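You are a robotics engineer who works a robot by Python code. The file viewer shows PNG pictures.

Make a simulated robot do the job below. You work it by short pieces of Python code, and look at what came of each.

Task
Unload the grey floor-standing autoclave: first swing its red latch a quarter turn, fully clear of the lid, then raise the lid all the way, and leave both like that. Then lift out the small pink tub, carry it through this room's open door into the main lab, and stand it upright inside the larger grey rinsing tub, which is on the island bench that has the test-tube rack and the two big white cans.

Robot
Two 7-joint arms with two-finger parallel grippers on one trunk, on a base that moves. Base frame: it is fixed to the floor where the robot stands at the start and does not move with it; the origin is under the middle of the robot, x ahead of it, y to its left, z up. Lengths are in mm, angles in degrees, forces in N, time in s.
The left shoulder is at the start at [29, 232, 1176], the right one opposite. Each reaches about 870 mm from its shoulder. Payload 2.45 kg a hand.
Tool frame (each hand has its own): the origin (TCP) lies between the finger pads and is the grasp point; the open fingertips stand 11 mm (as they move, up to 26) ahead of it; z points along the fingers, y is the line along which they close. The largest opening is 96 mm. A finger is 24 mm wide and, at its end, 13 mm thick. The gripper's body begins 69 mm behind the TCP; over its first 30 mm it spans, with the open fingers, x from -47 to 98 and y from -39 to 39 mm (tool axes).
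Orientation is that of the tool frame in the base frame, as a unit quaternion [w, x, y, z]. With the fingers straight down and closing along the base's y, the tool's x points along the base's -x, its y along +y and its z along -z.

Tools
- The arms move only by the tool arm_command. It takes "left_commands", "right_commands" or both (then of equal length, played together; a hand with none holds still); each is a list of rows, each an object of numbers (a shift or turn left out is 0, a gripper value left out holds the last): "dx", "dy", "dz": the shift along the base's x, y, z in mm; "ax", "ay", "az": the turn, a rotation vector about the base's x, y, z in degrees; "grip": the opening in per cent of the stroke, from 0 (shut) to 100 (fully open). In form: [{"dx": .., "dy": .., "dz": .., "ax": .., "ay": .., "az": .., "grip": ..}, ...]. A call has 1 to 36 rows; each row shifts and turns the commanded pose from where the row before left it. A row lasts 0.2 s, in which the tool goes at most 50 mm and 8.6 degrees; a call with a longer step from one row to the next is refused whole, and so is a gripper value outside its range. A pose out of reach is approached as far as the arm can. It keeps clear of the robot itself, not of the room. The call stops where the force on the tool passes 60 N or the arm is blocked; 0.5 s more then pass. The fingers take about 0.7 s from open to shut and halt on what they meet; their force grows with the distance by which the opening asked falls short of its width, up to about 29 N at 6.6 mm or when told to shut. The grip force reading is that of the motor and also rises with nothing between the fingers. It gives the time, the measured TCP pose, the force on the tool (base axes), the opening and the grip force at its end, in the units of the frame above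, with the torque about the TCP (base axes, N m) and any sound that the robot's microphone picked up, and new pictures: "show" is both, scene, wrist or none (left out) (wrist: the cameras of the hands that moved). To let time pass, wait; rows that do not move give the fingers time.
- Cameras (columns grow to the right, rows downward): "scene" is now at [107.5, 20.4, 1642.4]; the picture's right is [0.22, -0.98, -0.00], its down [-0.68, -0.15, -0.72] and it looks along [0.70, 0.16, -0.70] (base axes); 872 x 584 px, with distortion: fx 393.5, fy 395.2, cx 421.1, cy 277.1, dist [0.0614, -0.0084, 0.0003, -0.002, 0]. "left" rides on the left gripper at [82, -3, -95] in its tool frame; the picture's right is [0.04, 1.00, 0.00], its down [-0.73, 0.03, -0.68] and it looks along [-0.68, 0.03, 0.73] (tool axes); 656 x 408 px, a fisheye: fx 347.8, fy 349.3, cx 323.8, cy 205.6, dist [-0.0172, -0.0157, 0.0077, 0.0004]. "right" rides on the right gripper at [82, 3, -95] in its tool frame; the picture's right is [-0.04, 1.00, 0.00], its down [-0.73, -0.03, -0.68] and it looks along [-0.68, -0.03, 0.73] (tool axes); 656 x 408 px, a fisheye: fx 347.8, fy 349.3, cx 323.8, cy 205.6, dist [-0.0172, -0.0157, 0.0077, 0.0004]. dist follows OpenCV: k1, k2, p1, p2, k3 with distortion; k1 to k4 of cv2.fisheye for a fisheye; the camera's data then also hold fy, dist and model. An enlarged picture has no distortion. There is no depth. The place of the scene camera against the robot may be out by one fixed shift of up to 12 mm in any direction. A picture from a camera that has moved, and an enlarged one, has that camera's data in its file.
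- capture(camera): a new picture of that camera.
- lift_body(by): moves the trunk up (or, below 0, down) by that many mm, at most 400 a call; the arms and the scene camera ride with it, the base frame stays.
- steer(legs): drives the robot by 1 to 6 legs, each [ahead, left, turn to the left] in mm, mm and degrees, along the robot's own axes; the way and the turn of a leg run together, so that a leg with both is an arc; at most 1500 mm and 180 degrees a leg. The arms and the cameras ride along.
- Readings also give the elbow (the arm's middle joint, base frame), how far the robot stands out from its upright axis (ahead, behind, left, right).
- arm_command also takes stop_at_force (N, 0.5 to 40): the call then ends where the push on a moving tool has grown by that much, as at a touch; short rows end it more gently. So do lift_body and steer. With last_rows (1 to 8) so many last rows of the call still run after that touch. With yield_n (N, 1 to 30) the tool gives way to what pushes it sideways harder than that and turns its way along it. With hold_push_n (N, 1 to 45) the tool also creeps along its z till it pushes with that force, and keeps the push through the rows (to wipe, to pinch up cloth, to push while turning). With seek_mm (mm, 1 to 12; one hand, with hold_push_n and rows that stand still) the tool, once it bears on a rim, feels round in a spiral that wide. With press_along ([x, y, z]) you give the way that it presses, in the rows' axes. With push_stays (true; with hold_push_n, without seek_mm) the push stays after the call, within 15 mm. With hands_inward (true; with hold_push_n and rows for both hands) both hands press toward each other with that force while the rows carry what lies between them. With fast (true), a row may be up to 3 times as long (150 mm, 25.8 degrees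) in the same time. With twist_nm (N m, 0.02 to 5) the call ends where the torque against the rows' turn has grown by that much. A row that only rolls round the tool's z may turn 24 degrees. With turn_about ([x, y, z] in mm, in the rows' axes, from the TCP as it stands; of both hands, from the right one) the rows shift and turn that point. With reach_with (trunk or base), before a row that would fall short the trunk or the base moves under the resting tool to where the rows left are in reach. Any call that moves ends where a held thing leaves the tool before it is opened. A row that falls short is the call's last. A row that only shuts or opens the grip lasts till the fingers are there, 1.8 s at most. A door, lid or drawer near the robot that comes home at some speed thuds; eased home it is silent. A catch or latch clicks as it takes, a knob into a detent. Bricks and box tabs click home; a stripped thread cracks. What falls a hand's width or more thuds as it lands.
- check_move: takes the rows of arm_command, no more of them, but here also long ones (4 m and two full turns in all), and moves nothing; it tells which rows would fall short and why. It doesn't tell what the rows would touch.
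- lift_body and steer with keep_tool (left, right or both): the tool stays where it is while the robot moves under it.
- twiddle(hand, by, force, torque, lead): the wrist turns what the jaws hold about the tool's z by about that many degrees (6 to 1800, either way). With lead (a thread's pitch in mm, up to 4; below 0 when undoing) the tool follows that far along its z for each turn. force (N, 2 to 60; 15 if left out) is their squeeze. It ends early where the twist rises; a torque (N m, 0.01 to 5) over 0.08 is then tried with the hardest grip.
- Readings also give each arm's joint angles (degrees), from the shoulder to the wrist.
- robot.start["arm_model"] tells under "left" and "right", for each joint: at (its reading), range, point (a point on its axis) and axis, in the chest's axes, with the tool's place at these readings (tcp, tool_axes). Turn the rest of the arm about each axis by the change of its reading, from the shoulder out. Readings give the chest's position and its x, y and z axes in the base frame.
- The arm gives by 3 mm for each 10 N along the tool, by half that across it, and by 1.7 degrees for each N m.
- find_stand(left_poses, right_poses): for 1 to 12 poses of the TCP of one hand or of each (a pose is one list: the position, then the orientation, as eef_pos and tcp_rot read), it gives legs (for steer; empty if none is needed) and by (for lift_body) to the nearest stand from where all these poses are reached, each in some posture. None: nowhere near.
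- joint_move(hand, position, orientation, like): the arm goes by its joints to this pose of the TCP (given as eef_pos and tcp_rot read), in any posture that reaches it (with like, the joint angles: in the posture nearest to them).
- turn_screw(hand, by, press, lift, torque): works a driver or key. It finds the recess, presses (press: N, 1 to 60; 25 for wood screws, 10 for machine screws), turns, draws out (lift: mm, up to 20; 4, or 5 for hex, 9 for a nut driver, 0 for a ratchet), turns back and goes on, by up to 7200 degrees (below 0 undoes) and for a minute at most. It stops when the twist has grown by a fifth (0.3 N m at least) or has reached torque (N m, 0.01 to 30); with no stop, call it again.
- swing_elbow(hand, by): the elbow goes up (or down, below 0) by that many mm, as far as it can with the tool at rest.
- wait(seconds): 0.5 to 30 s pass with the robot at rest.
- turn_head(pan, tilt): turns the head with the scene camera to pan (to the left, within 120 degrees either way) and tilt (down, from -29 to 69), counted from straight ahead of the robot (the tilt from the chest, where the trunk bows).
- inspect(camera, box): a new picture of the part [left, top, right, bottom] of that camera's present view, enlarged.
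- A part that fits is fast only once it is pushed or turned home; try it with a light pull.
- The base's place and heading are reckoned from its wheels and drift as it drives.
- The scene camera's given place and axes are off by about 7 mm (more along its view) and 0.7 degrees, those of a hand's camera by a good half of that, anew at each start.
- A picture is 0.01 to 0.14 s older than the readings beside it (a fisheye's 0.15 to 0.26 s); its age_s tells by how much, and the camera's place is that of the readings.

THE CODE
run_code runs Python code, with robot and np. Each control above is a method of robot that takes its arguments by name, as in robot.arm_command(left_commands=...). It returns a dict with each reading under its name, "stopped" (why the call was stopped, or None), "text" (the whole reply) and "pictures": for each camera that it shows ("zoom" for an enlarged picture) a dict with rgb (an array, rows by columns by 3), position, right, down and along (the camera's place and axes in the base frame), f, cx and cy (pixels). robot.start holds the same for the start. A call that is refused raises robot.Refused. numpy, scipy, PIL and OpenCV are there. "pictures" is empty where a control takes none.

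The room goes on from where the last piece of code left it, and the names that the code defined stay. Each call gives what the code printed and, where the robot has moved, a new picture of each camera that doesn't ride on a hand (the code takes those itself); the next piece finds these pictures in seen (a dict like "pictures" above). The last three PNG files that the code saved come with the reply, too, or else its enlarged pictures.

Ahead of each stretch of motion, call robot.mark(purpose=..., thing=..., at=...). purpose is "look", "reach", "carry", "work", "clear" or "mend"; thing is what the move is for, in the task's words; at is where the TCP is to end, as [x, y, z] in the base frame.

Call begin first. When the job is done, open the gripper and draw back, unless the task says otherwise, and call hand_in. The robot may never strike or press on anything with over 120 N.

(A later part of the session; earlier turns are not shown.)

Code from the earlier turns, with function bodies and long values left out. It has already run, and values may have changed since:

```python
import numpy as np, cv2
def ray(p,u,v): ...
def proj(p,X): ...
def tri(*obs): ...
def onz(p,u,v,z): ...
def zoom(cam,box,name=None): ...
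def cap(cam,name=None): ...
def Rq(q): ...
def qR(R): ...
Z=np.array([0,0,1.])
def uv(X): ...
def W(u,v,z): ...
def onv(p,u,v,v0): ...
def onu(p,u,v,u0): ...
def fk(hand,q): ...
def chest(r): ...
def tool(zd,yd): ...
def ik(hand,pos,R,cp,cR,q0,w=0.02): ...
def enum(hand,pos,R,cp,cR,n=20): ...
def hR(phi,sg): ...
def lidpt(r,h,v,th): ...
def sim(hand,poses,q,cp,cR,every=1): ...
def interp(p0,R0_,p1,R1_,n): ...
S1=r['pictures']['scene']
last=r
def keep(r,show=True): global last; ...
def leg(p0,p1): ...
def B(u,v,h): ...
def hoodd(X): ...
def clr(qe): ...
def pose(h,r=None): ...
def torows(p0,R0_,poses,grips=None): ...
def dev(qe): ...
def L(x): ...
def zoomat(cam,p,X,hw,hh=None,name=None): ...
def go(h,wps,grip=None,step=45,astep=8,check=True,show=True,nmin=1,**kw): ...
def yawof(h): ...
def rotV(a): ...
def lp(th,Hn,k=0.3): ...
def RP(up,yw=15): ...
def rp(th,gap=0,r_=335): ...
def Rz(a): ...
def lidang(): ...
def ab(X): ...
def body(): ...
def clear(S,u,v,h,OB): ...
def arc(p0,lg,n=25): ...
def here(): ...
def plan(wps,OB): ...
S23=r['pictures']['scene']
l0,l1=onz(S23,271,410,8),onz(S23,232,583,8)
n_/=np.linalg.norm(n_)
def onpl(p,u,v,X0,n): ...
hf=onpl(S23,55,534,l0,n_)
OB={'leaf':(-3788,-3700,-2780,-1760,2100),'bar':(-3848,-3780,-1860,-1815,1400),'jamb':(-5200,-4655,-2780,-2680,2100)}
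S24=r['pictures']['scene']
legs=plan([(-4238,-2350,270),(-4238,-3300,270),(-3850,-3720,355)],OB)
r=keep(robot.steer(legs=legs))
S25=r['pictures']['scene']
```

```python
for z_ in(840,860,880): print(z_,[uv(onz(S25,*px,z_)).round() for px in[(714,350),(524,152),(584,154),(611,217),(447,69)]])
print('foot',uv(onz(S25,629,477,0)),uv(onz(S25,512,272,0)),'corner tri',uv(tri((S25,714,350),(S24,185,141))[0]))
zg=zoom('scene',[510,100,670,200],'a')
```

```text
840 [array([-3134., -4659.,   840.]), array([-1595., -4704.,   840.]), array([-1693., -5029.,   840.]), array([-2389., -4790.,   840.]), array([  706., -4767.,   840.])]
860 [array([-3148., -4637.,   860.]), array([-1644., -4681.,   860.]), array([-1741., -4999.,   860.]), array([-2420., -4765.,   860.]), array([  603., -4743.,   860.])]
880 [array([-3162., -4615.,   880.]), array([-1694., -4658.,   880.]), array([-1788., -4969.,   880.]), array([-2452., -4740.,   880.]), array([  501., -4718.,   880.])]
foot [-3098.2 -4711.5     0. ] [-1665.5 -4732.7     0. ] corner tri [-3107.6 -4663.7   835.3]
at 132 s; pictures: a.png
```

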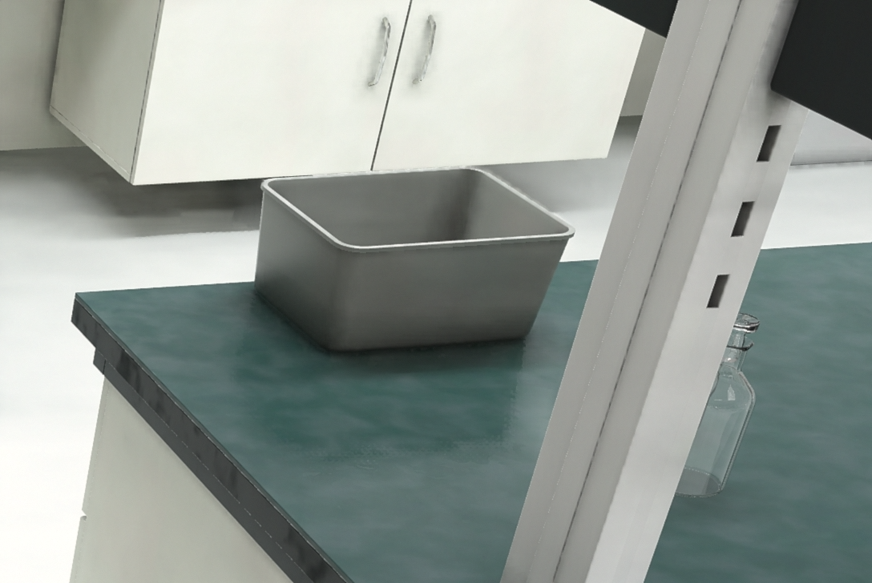

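```python
print([uv(onz(zg,*px,850)).round() for px in[(330,352),(531,337),(253,289)]])
OB={'wall':(-3790,1000,-2850,-2670,2100),'isl':(-3150,-1600,-8350,-4640,865),'shelf':(-2750,-2100,-8000,-4700,2000)}
legs=plan([(-2400,-3700,-5),(-1830,-4050,-91.5)],OB)
robot.mark(purpose='carry',thing='small pink tub',at=L(W(-1740,-4950,920)))
r=keep(robot.steer(legs=legs));S26=r['pictures']['scene'];print(here())
zg26=zoomat('scene',S26,W(-1750,-5000,920),120,80,'a')
```

```text
[array([-1802., -4885.,   850.]), array([-1801., -5105.,   850.]), array([-1628., -4884.,   850.])]
(-2400, -3700, -5) [1449.  108.    0.] {'wall': 498, 'isl': 595, 'shelf': 654}
(-1830, -4050, -91.5) [706. 212. -86.] {'wall': 500, 'isl': 193, 'shelf': 127}
stopped: None | t 142.8 | base [-2844.7, -3438.3, -106.0] uv [-1857.9 -4057.4] out [530.0, 296.0, 352.0, 321.0] chest z 1234.8
  left uvz [-1800.2 -4480.3  1188.9] F [ 0.2  0.7 -1.1] M [0.01, -0.04, 0.02] w 2.8 26.3 q [ 155.   12. -143.  108.  -27.   54.  -96.] elb [-1579. -4255.  1533.]
  right uvz [-2081.7 -4555.4  1107.4] F [-0.8  0.6  0.2] M [0.04, 0.0, -0.01] w 0.0 24.2 q [ -2.   6.  -4. 134.   0. -31.   6.] elb [-2129. -4090.   895.]
 extra {'cut short': 'leg 2'}
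[np.float64(-1857.8716752685154), np.float64(-4057.4053061328445), -91.0]
at 143 s; pictures: scene, a.png
```

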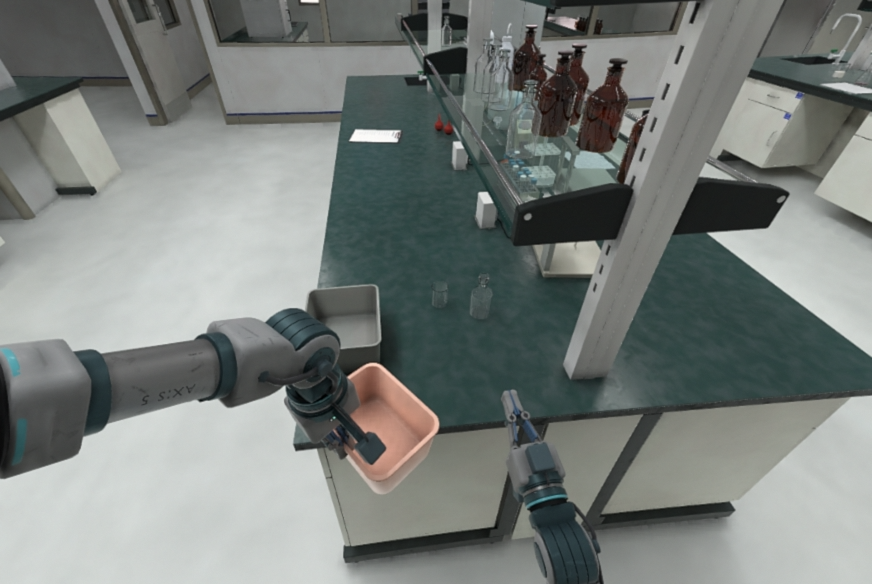

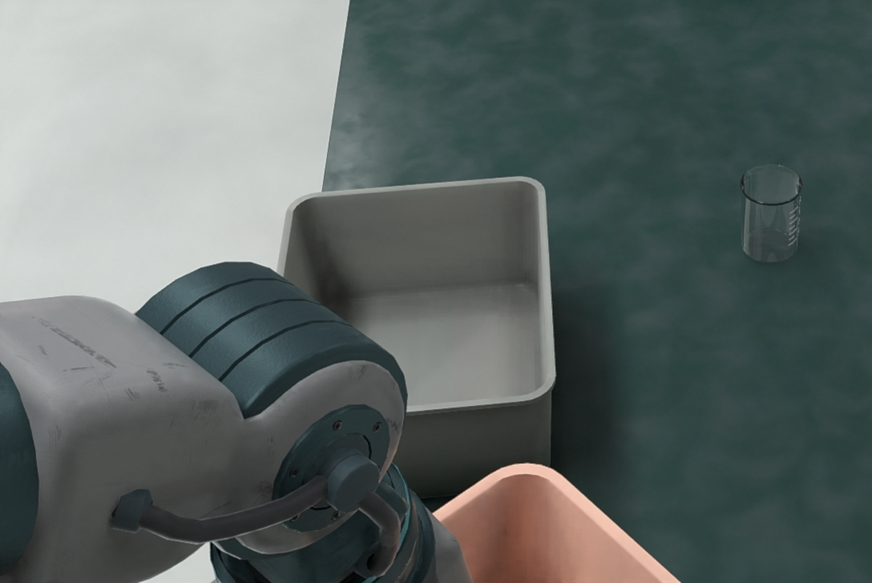

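```python
print('cam',uv(S26['position']))
print('foot',uv(onz(S26,346,564,0)),uv(onz(S26,729,517,0)))
for z_ in(820,840,860): print(z_,[uv(onz(S26,*px,z_)).round()[:2] for px in[(293,444),(470,425),(860,388),(347,77),(569,379),(480,314),(440,304)]])
for z_ in(950,970,990): print(z_,[uv(onz(zg26,*px,z_)).round()[:2] for px in[(288,195),(545,175),(556,398),(410,413)]])
print('shelf screw',uv(tri((S26,527,216),(za_:=S1,0,0))[0]) if False else onv(S26,513,208,-4770),onv(S26,513,246,-4770))
L26=cap('left','l');R26=cap('right','r')
```

```text
cam [-1873.5 -4155.1  1712. ]
foot [-1660.4 -4695.2     0. ] [-3134.5 -4707.1     0. ]
820 [array([-1626., -4686.]), array([-2052., -4686.]), array([-3080., -4703.]), array([-1606., -8528.]), array([-2350., -4794.]), array([-2165., -5071.]), array([-2042., -5132.])]
840 [array([-1632., -4674.]), array([-2048., -4674.]), array([-3053., -4690.]), array([-1612., -8430.]), array([-2339., -4780.]), array([-2159., -5050.]), array([-2038., -5111.])]
860 [array([-1638., -4662.]), array([-2044., -4662.]), array([-3026., -4678.]), array([-1618., -8332.]), array([-2328., -4765.]), array([-2152., -5029.]), array([-2034., -5089.])]
950 [array([-1632., -5097.]), array([-1842., -5101.]), array([-1845., -4852.]), array([-1744., -4849.])]
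970 [array([-1638., -5073.]), array([-1843., -5076.]), array([-1845., -4834.]), array([-1747., -4831.])]
990 [array([-1645., -5048.]), array([-1844., -5051.]), array([-1846., -4815.]), array([-1751., -4813.])]
shelf screw [-2105.6 -4770.   1370.1] [-2117.9 -4770.   1287.8]
at 143 s; pictures: l.png, r.png
```

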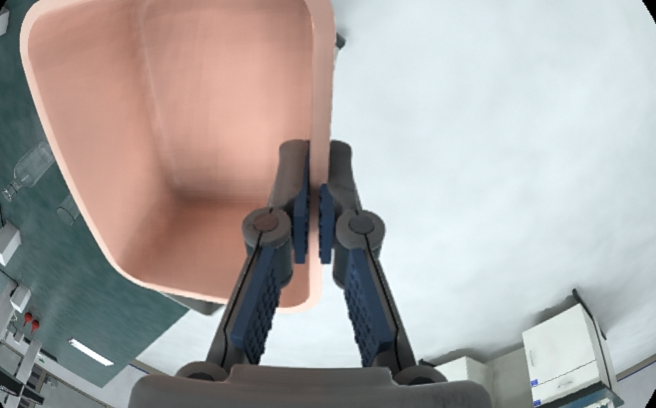

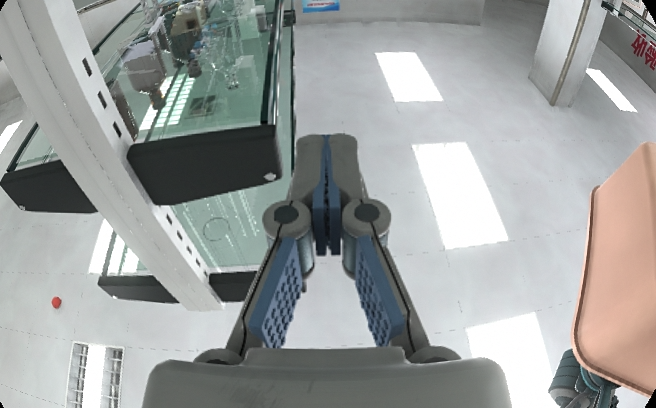

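```python
OB={'isl':(-3150,-1600,-8350,-4670,850),'shelf':(-2750,-2095,-8000,-4750,2000),'tub':(-1850,-1630,-5100,-4825,975)}
legs=plan([(-1815,-4325,-90)],OB)
r=keep(robot.steer(legs=legs));S27=r['pictures']['scene'];print(here())
L27=cap('left','l')
```

```text
(-1815, -4325, -90) [267.  45.   1.] {'isl': 28, 'shelf': 5, 'tub': 128}
stopped: None | t 145.4 | base [-2878.1, -3702.2, -104.8] uv [-1821.8 -4321. ] out [529.0, 303.0, 352.0, 321.0] chest z 1235.6
  left uvz [-1751.1 -4743.4  1189.6] F [-0.9 -0.4 -0.7] M [-0.02, -0.05, 0.0] w 2.8 26.6 q [ 155.   12. -143.  108.  -27.   54.  -96.] elb [-1537. -4512.  1530.]
  right uvz [-2030.  -4823.4  1108.6] F [ 0.4  0.9 -0.4] M [-0.01, 0.0, -0.01] w 0.0 23.1 q [ -2.   6.  -4. 134.   0. -31.   6.] elb [-2087. -4361.   891.]
[np.float64(-1821.831251864015), np.float64(-4320.957687796954), -89.8]
at 145 s; pictures: scene, l.png
```

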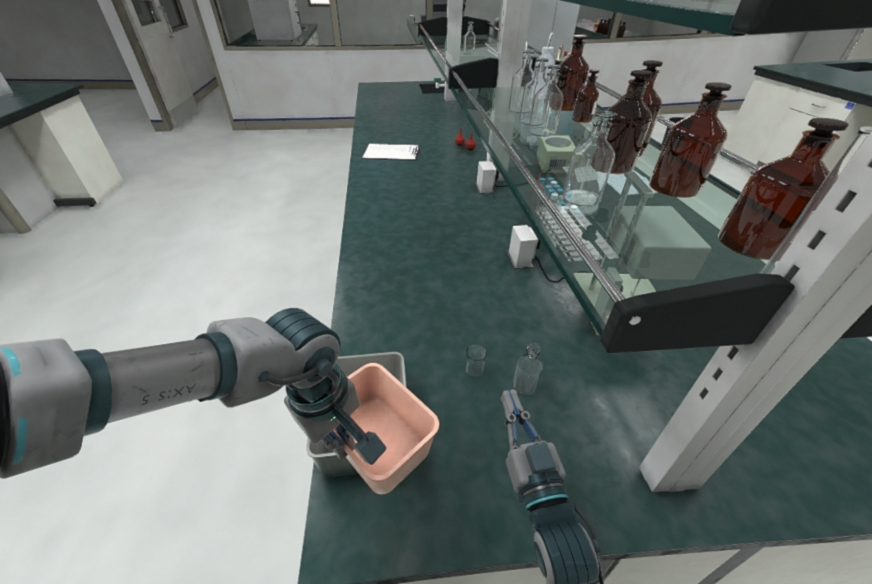

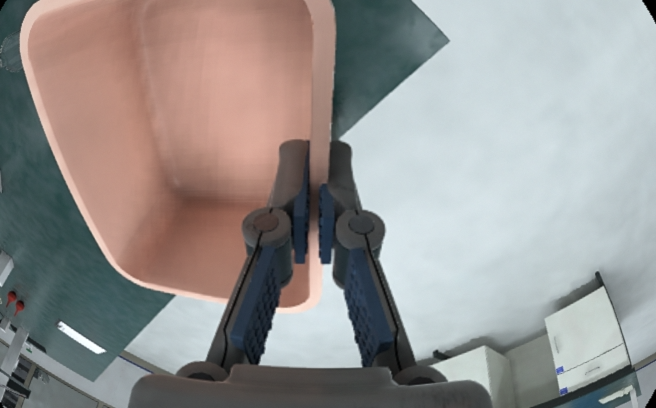

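```python
zg27=zoom('scene',[280,330,520,490],'a')
```

```text
at 145 s; pictures: a.png
```

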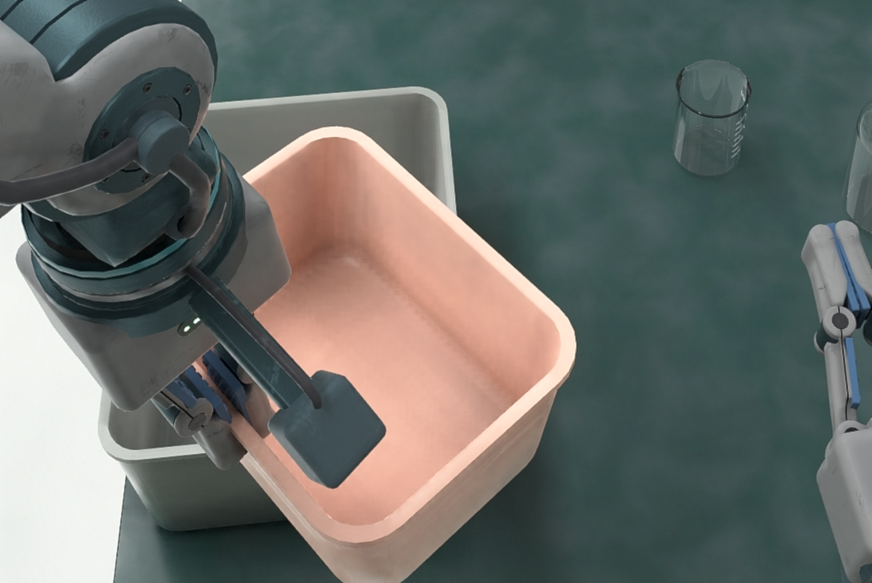

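```python
for k,o in {'far right':[(zg26,538,184),(zg27,434,97)],'beaker base':[(zg26,769,262),(zg27,706,176)],'post':[(S26,570,379),(S27,652,491)],'bench corner':[(S26,293,444),(L27,450,41)]}.items():
    X,e=tri(*o);print(k,uv(X),e)
for z_ in(940,955,970,985):
    print(z_,'27 far',[uv(onz(zg27,*px,z_)).round()[:2] for px in[(215,103),(405,87)]],'right',[uv(onz(zg27,*px,z_)).round()[:2] for px in[(448,125),(457,212)]],'left',uv(onz(zg27,100,405,z_)).round()[:2],'near',uv(onz(zg27,180,457,z_)).round()[:2])
    print('    26 far',[uv(onz(zg26,*px,z_)).round()[:2] for px in[(320,192),(515,177)]],'right',[uv(onz(zg26,*px,z_)).round()[:2] for px in[(546,200),(555,375)]],'left',uv(onz(zg26,282,235,z_)).round()[:2],'near',uv(onz(zg26,470,408,z_)).round()[:2])
for z_ in(820,835,850): print(z_,'bench edge',uv(onz(S27,312,480,z_)),uv(onz(L27,380,103,z_)),uv(onz(S27,480,572,z_)),uv(onz(L27,450,41,z_)),'tub foot',uv(onz(zg27,230,526,z_)))
p0,Rl0=pose('left');M=Rl0.as_matrix();print([uv(M[:,i]*100) for i in range(3)])
```

```text
far right [-1836.2 -5058.7   975. ] [1.3 1.3]
beaker base [-2025.7 -5054.    876.6] [0.5 0.5]
post [-2322.6 -4753.4   876.8] [0.6 0.6]
bench corner [-1631.2 -4680.9   826.1] [3. 3.]
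940 27 far [array([-1684., -5097.]), array([-1815., -5100.])] right [array([-1844., -5063.]), array([-1846., -4992.])] left [-1635. -4878.] near [-1683. -4843.]
    26 far [array([-1655., -5111.]), array([-1817., -5113.])] right [array([-1842., -5080.]), array([-1844., -4883.])] left [-1630. -5059.] near [-1784. -4858.]
955 27 far [array([-1687., -5083.]), array([-1816., -5086.])] right [array([-1843., -5051.]), array([-1845., -4980.])] left [-1639. -4869.] near [-1686. -4834.]
    26 far [array([-1659., -5092.]), array([-1818., -5095.])] right [array([-1843., -5062.]), array([-1845., -4869.])] left [-1635. -5042.] near [-1786. -4845.]
970 27 far [array([-1690., -5070.]), array([-1816., -5073.])] right [array([-1843., -5038.]), array([-1845., -4969.])] left [-1643. -4860.] near [-1689. -4826.]
    26 far [array([-1664., -5074.]), array([-1819., -5076.])] right [array([-1843., -5044.]), array([-1845., -4855.])] left [-1640. -5024.] near [-1787. -4831.]
985 27 far [array([-1692., -5057.]), array([-1816., -5060.])] right [array([-1843., -5026.]), array([-1845., -4958.])] left [-1646. -4851.] near [-1692. -4818.]
    26 far [array([-1668., -5055.]), array([-1820., -5058.])] right [array([-1844., -5026.]), array([-1846., -4841.])] left [-1644. -5006.] near [-1789. -4817.]
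820 bench edge [-1628.9 -4858.7   820. ] [-1629.8 -4818.7   820. ] [-1962.  -4664.9   820. ] [-1632.2 -4680.6   820. ] tub foot [-1695.2 -4861.1   820. ]
835 bench edge [-1632.2 -4851.3   835. ] [-1635.3 -4814.    835. ] [-1959.7 -4660.8   835. ] [-1637.6 -4680.4   835. ] tub foot [-1697.4 -4853.7   835. ]
850 bench edge [-1635.6 -4843.9   850. ] [-1640.7 -4809.3   850. ] [-1957.5 -4656.7   850. ] [-1642.9 -4680.2   850. ] tub foot [-1699.7 -4846.3   850. ]
[array([-62.1,  78.4,   0.1]), array([ 77.9,  61.7, -10.8]), array([ -8.5,  -6.7, -99.4])]
at 145 s; pictures: none, as the robot has not moved
```

```python
Rpl=Rz(-37.2)*Rl0
robot.mark(purpose='carry',thing='small pink tub',at=L(W(-1697,-4945,912)))
print(robot.check_move(left_commands=torows(p0,Rl0,interp(p0,Rl0,W(-1697,-4945,1070),Rpl,6)+interp(W(-1697,-4945,1070),Rpl,W(-1697,-4945,890),Rpl,4)))['text'])
r=go('left',[(W(-1702,-4925,1115),Rz(3)*Rpl,7),(W(-1697,-4945,1070),Rpl,3)])
```

```text
every row is in reach
stopped: None | t 147.9 | base [-2878.2, -3702.2, -104.8] uv [-1821.9 -4321. ] out [675.0, 303.0, 387.0, 320.0] chest z 1236.2
  left uvz [-1696.  -4945.7  1070.5] F [-0.5 -0.3 -2.1] M [-0.04, 0.0, 0.0] w 2.8 26.5 q [ 110.   16. -121.   60.  -56.   75. -145.] elb [-1516. -4666.  1330.]
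  right uvz [-2029.6 -4823.4  1108.6] F [-0.5 -0.5  0.6] M [-0.02, -0.02, -0.01] w 0.0 23.5 q [ -2.   6.  -4. 134.   0. -31.   6.] elb [-2086. -4359.   896.]
 extra {"left joints allow a turn about the tool's z of": [30.0, -320.0]}
at 148 s; pictures: scene
```

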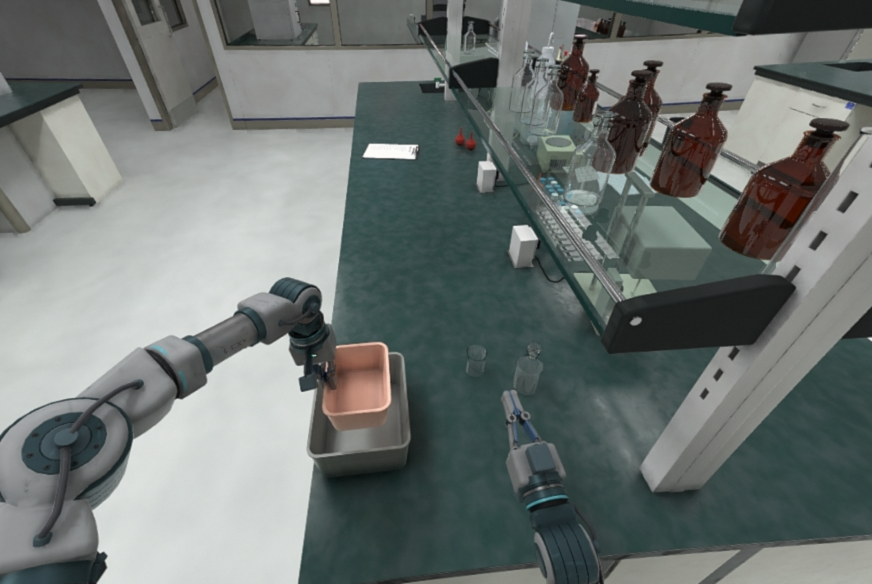

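```python
L28=cap('left','l');S28=cap('scene');zg28=zoom('scene',[260,320,480,490],'a');zl28=zoom('left',[290,10,480,300],'b')
```

```text
at 148 s; pictures: l.png, a.png, b.png
```

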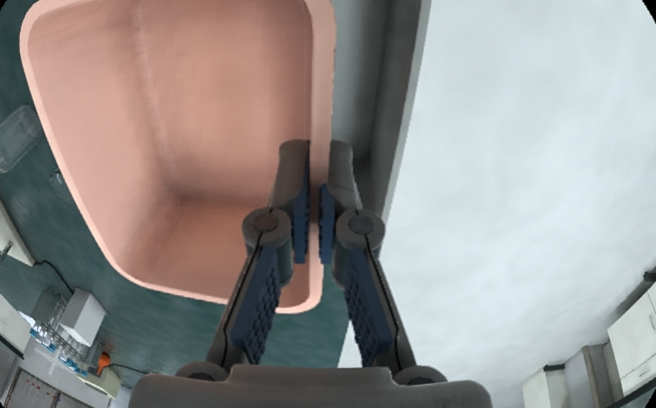

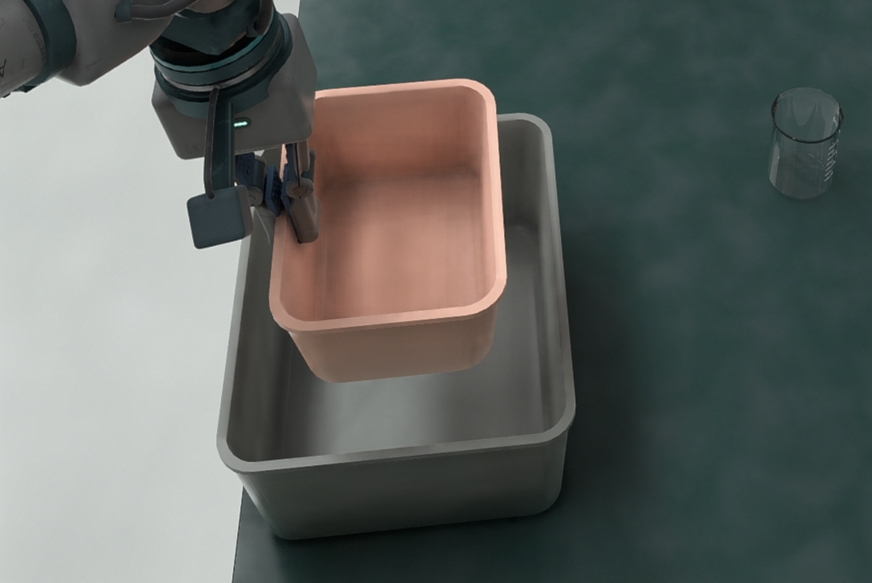

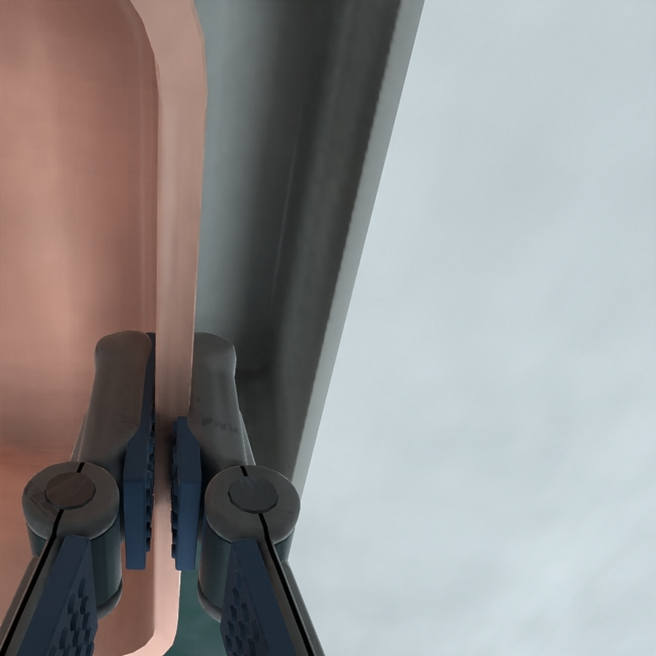

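```python
zp=1069
print('pink right',[uv(onz(zg28,*px,zp)).round(1)[:2] for px in[(496,110),(507,275)]],'left',[uv(onz(zg28,*px,zp)).round(1)[:2] for px in[(275,225),(270,300)]],'near',uv(onz(zg28,390,322,zp))[:2],'far',uv(onz(zg28,400,84,zp))[:2])
for z_ in(955,970,985):
    print(z_,'grey right inner',[uv(onz(zg28,*px,z_)).round()[:2] for px in[(544,150),(564,400)]],'left inner',[uv(onz(zg28,*px,z_)).round()[:2] for px in[(248,260),(227,430)]],'near inner',uv(onz(zg28,400,447,z_)).round()[:2],'far',uv(onz(zg28,512,120,z_)).round()[:2],'| hand cam left inner',[uv(onz(zl28,*px,z_)).round()[:2] for px in[(400,2),(347,255),(298,460)]])
```

```text
pink right [array([-1808.9, -4989.9]), array([-1812.3, -4872.1])] left [array([-1683.6, -4916.1]), array([-1685.9, -4867.5])] near [-1750.2 -4848.6] far [-1749.9 -5016.2]
955 grey right inner [array([-1838., -5051.]), array([-1840., -4863.])] left inner [array([-1643., -4978.]), array([-1645., -4861.])] near inner [-1745. -4842.] far [-1816. -5080.] | hand cam left inner [array([-1655., -4889.]), array([-1652., -4959.]), array([-1651., -5052.])]
970 grey right inner [array([-1838., -5039.]), array([-1840., -4854.])] left inner [array([-1647., -4967.]), array([-1648., -4853.])] near inner [-1747. -4834.] far [-1817. -5067.] | hand cam left inner [array([-1657., -4887.]), array([-1655., -4952.]), array([-1654., -5038.])]
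985 grey right inner [array([-1837., -5026.]), array([-1840., -4846.])] left inner [array([-1651., -4956.]), array([-1652., -4844.])] near inner [-1748. -4826.] far [-1817. -5054.] | hand cam left inner [array([-1660., -4885.]), array([-1658., -4945.]), array([-1657., -5024.])]
at 148 s; pictures: none, as the robot has not moved
```

```python
print('pink bottom',onv(zg28,400,378,-4864),'grey bottom',onv(zg28,420,530,-4850))
r=go('left',[(W(-1701,-4956,1045),Rpl,1),(W(-1702,-4957,975),Rpl,3),(W(-1702,-4957,963),Rpl,1)])
if r and r['stopped'] is None and np.linalg.norm(r['left_force'])<3:
    r=go('left',[(W(-1702,-4957,890),Rpl)],step=3.5,stop_at_force=3)
L29=cap('left','l');zg29=zoom('scene',[260,320,480,490],'a')
```

```text
pink bottom [-1747.5 -4864.    990.4] grey bottom [-1746.4 -4850.    840.4]
stopped: None | t 149.4 | base [-2878.1, -3702.2, -104.8] uv [-1821.8 -4321. ] out [687.0, 303.0, 369.0, 320.0] chest z 1234.9
  left uvz [-1702.2 -4956.6   961.9] F [ 0.5  0.4 -1.7] M [-0.02, -0.04, 0.03] w 2.8 26.1 q [  98.   14. -121.   53.  -60.   68. -147.] elb [-1532. -4683.  1260.]
  right uvz [-2029.8 -4823.8  1108.4] F [-0.1 -0.5  0.1] M [-0.01, -0.02, -0.01] w 0.0 23.2 q [ -2.   6.  -4. 134.   0. -31.   6.] elb [-2087. -4362.   894.]
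 extra {"left joints allow a turn about the tool's z of": [20.0, -330.0]}
stopped: stopped in row 12 (left hand): the force on the tool changed by as much as was asked; the commanded pose now lies on the row's line, as far along as the tool got | t 152.4 | base [-2878.2, -3702.2, -104.8] uv [-1821.9 -4321. ] out [688.0, 303.0, 363.0, 320.0] chest z 1234.9
  left uvz [-1702.3 -4956.7   926.9] F [-0.1 -0.4 -1.8] M [-0.02, -0.03, -0.01] w 2.8 26.3 q [  94.   13. -121.   51.  -61.   65. -148.] elb [-1540. -4686.  1240.]
  right uvz [-2029.8 -4823.7  1108.3] F [-0.  -0.3 -0.8] M [-0.02, 0.02, 0.03] w 0.0 23.2 q [ -2.   6.  -4. 134.   0. -31.   6.] elb [-2087. -4362.   894.]
 extra {"left joints allow a turn about the tool's z of": [20.0, -330.0], 'stopped in row 12 (left hand)': "the force on the tool changed by as much as was asked; the commanded pose now lies on the row's line, as far along as the tool got"}
at 152 s; pictures: scene, l.png, a.png
```

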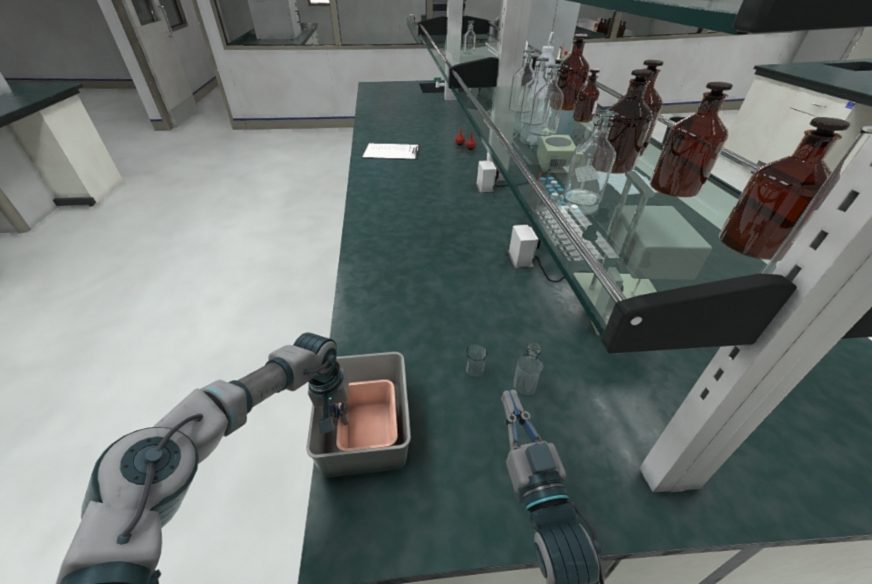

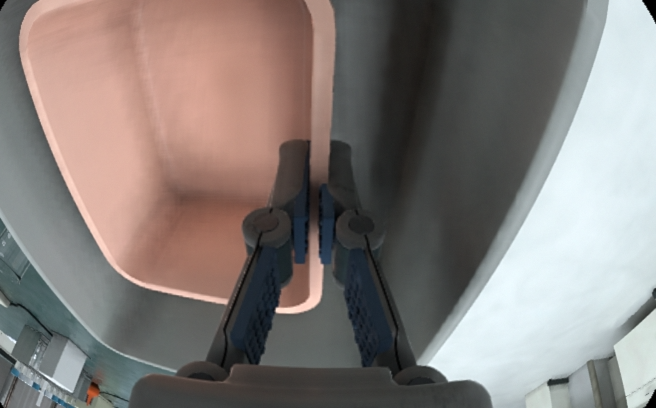

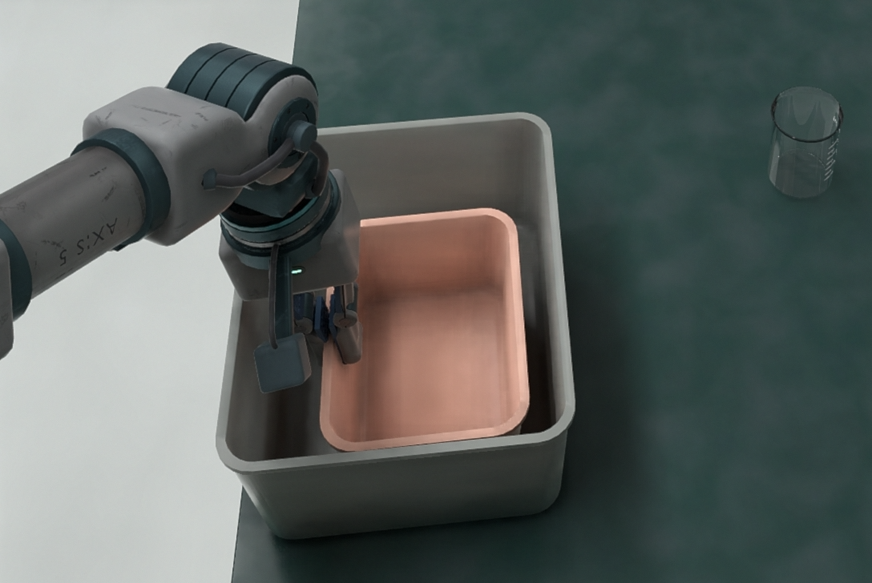

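```python
p0,Rl0=pose('left');zt=Rl0.as_matrix()[:,2]
pend=W(-1665,-4790,1150)
robot.mark(purpose='clear',thing='small pink tub',at=L(pend))
r=keep(robot.arm_command(left_commands=[dict(dz=-1),dict(grip=19)]))
p1=p0-Z
P=[(pp,Rl0) for pp in[p1-10*zt,p1-32*zt,p1-65*zt,p1-65*zt+W(2,5,42),p1-65*zt+W(7,25,82),p1-65*zt+W(14,60,114),p1-65*zt+W(21,102,137),p1-65*zt+W(27,142,153),pend]]
rows=torows(p1,Rl0,P,[19,19,19,25,45,70,100,100,100])
ck=robot.check_move(left_commands=rows)['text'];print(ck)
if 'every row' in ck and r['left_width']>12: r=keep(robot.arm_command(left_commands=rows))
zg30=zoom('scene',[260,320,480,490],'a');L30=cap('left','l')
```

```text
stopped: None | t 153.4 | base [-2878.2, -3702.2, -104.8] uv [-1821.9 -4321. ] out [687.0, 303.0, 362.0, 320.0] chest z 1234.9
  left uvz [-1702.6 -4956.4   925.7] F [0.4 0.6 0.5] M [0.0, 0.03, 0.03] w 17.9 0.1 q [  94.   12. -121.   51.  -62.   66. -148.] elb [-1539. -4686.  1238.]
  right uvz [-2029.9 -4823.7  1108.3] F [-0.5 -0.5  0.4] M [0.01, 0.03, -0.01] w 0.0 24.1 q [ -2.   6.  -4. 134.   0. -31.   6.] elb [-2087. -4362.   894.]
 extra {"left joints allow a turn about the tool's z of": [20.0, -330.0]}
every row is in reach
stopped: None | t 156.3 | base [-2878.2, -3702.1, -104.8] uv [-1822.  -4320.9] out [529.0, 303.0, 498.0, 320.0] chest z 1234.4
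  left uvz [-1665.8 -4788.7  1151.1] F [0.5 0.2 0.1] M [0.01, -0.01, -0.02] w 95.9 0.1 q [ 129.   37. -120.  103.  -59.   75. -124.] elb [-1403. -4585.  1399.]
  right uvz [-2028.8 -4822.6  1108. ] F [-0.3  0.4 -0.1] M [0.03, 0.0, 0.01] w 0.0 23.7 q [ -2.   6.  -4. 134.   0. -31.   6.] elb [-2086. -4360.   894.]
 extra {"left joints allow a turn about the tool's z of": [50.0, -310.0]}
at 156 s; pictures: scene, a.png, l.png
```

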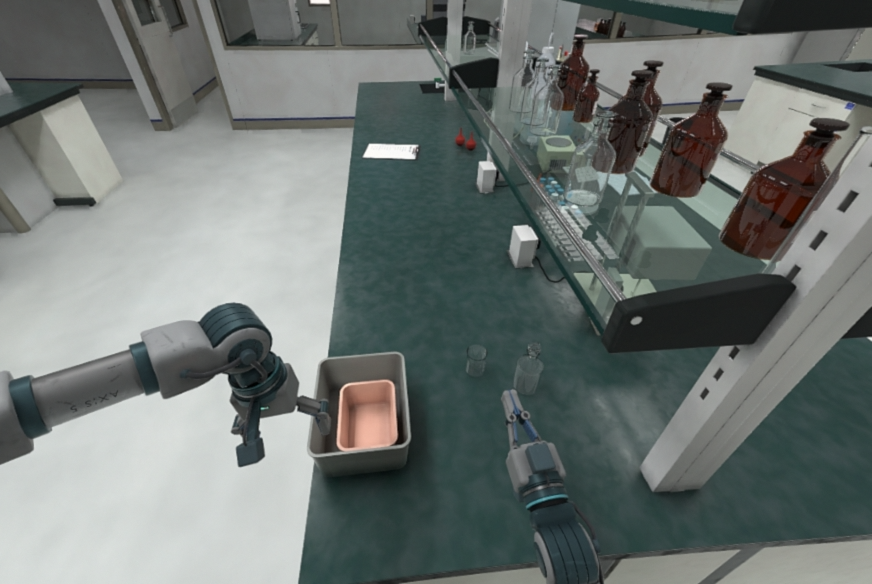

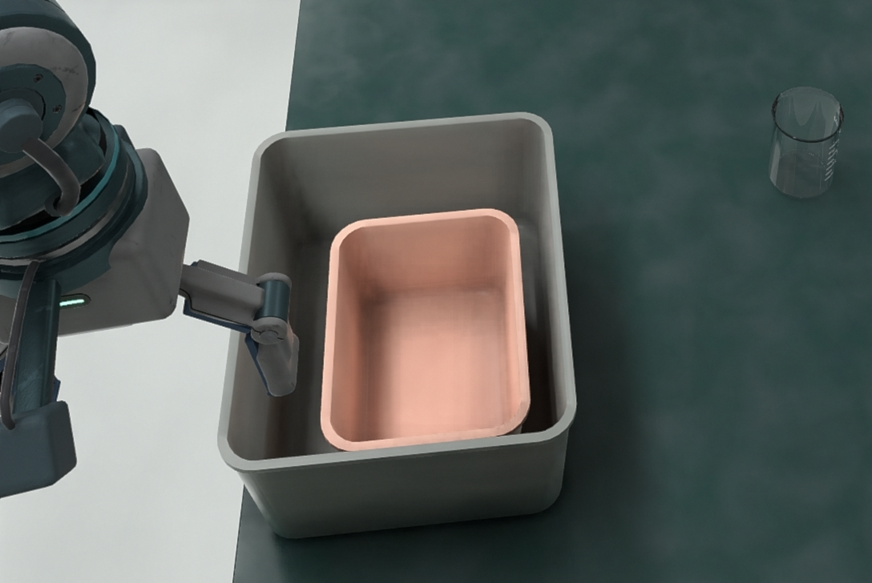

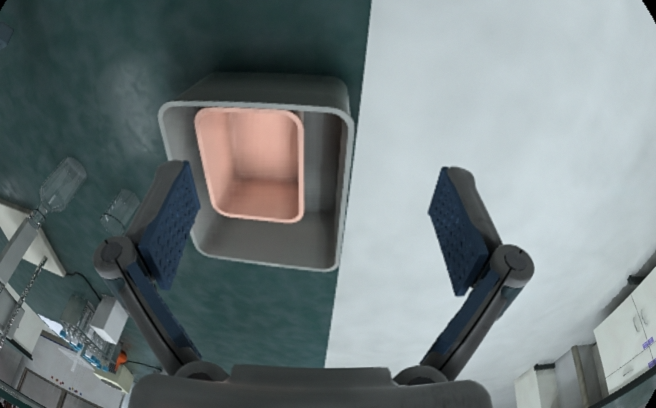

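```python
robot.mark(purpose='clear',thing='hands clear at the end',at=L(last['right_eef_pos']))
r=keep(robot.arm_command(right_commands=[dict(grip=100)]))
```

```text
stopped: None | t 157.5 | base [-2878.2, -3702.2, -104.8] uv [-1821.9 -4321. ] out [520.0, 303.0, 498.0, 321.0] chest z 1234.4
  left uvz [-1665.7 -4788.6  1151.1] F [-0.3  0.2 -0.3] M [0.01, 0.0, 0.04] w 95.9 0.1 q [ 129.   37. -120.  103.  -59.   75. -124.] elb [-1400. -4581.  1401.]
  right uvz [-2029.3 -4823.   1108. ] F [-0.   0.5  0.6] M [0.01, 0.0, 0.01] w 96.1 0.0 q [ -2.   6.  -4. 134.   0. -31.   6.] elb [-2088. -4362.   894.]
 extra {'left_mean force': [-0.24, 0.12, -0.33], 'right_mean force': [-0.15, -0.05, -0.17], "right joints allow a turn about the tool's z of": [80.0, -270.0]}
at 158 s; pictures: scene
```

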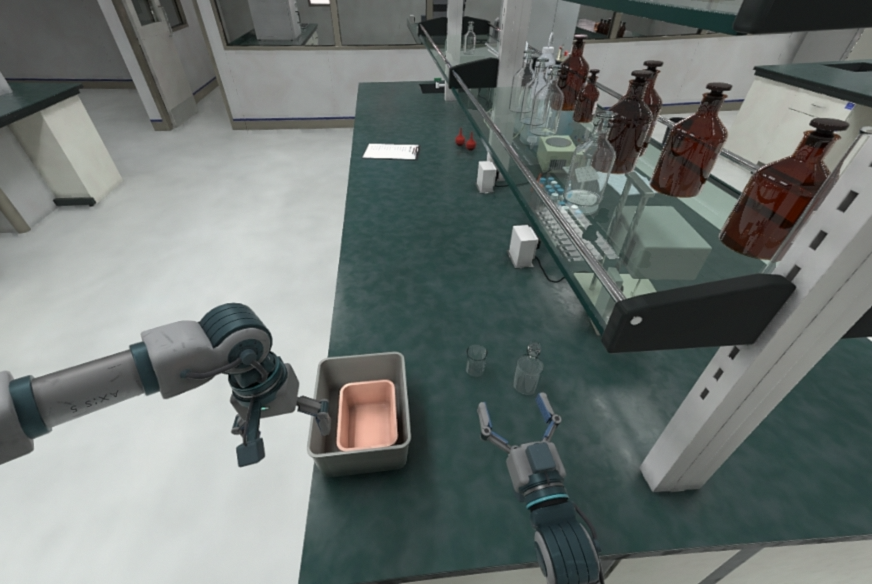

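Request:
hand_in()

```text
Handed in.
```

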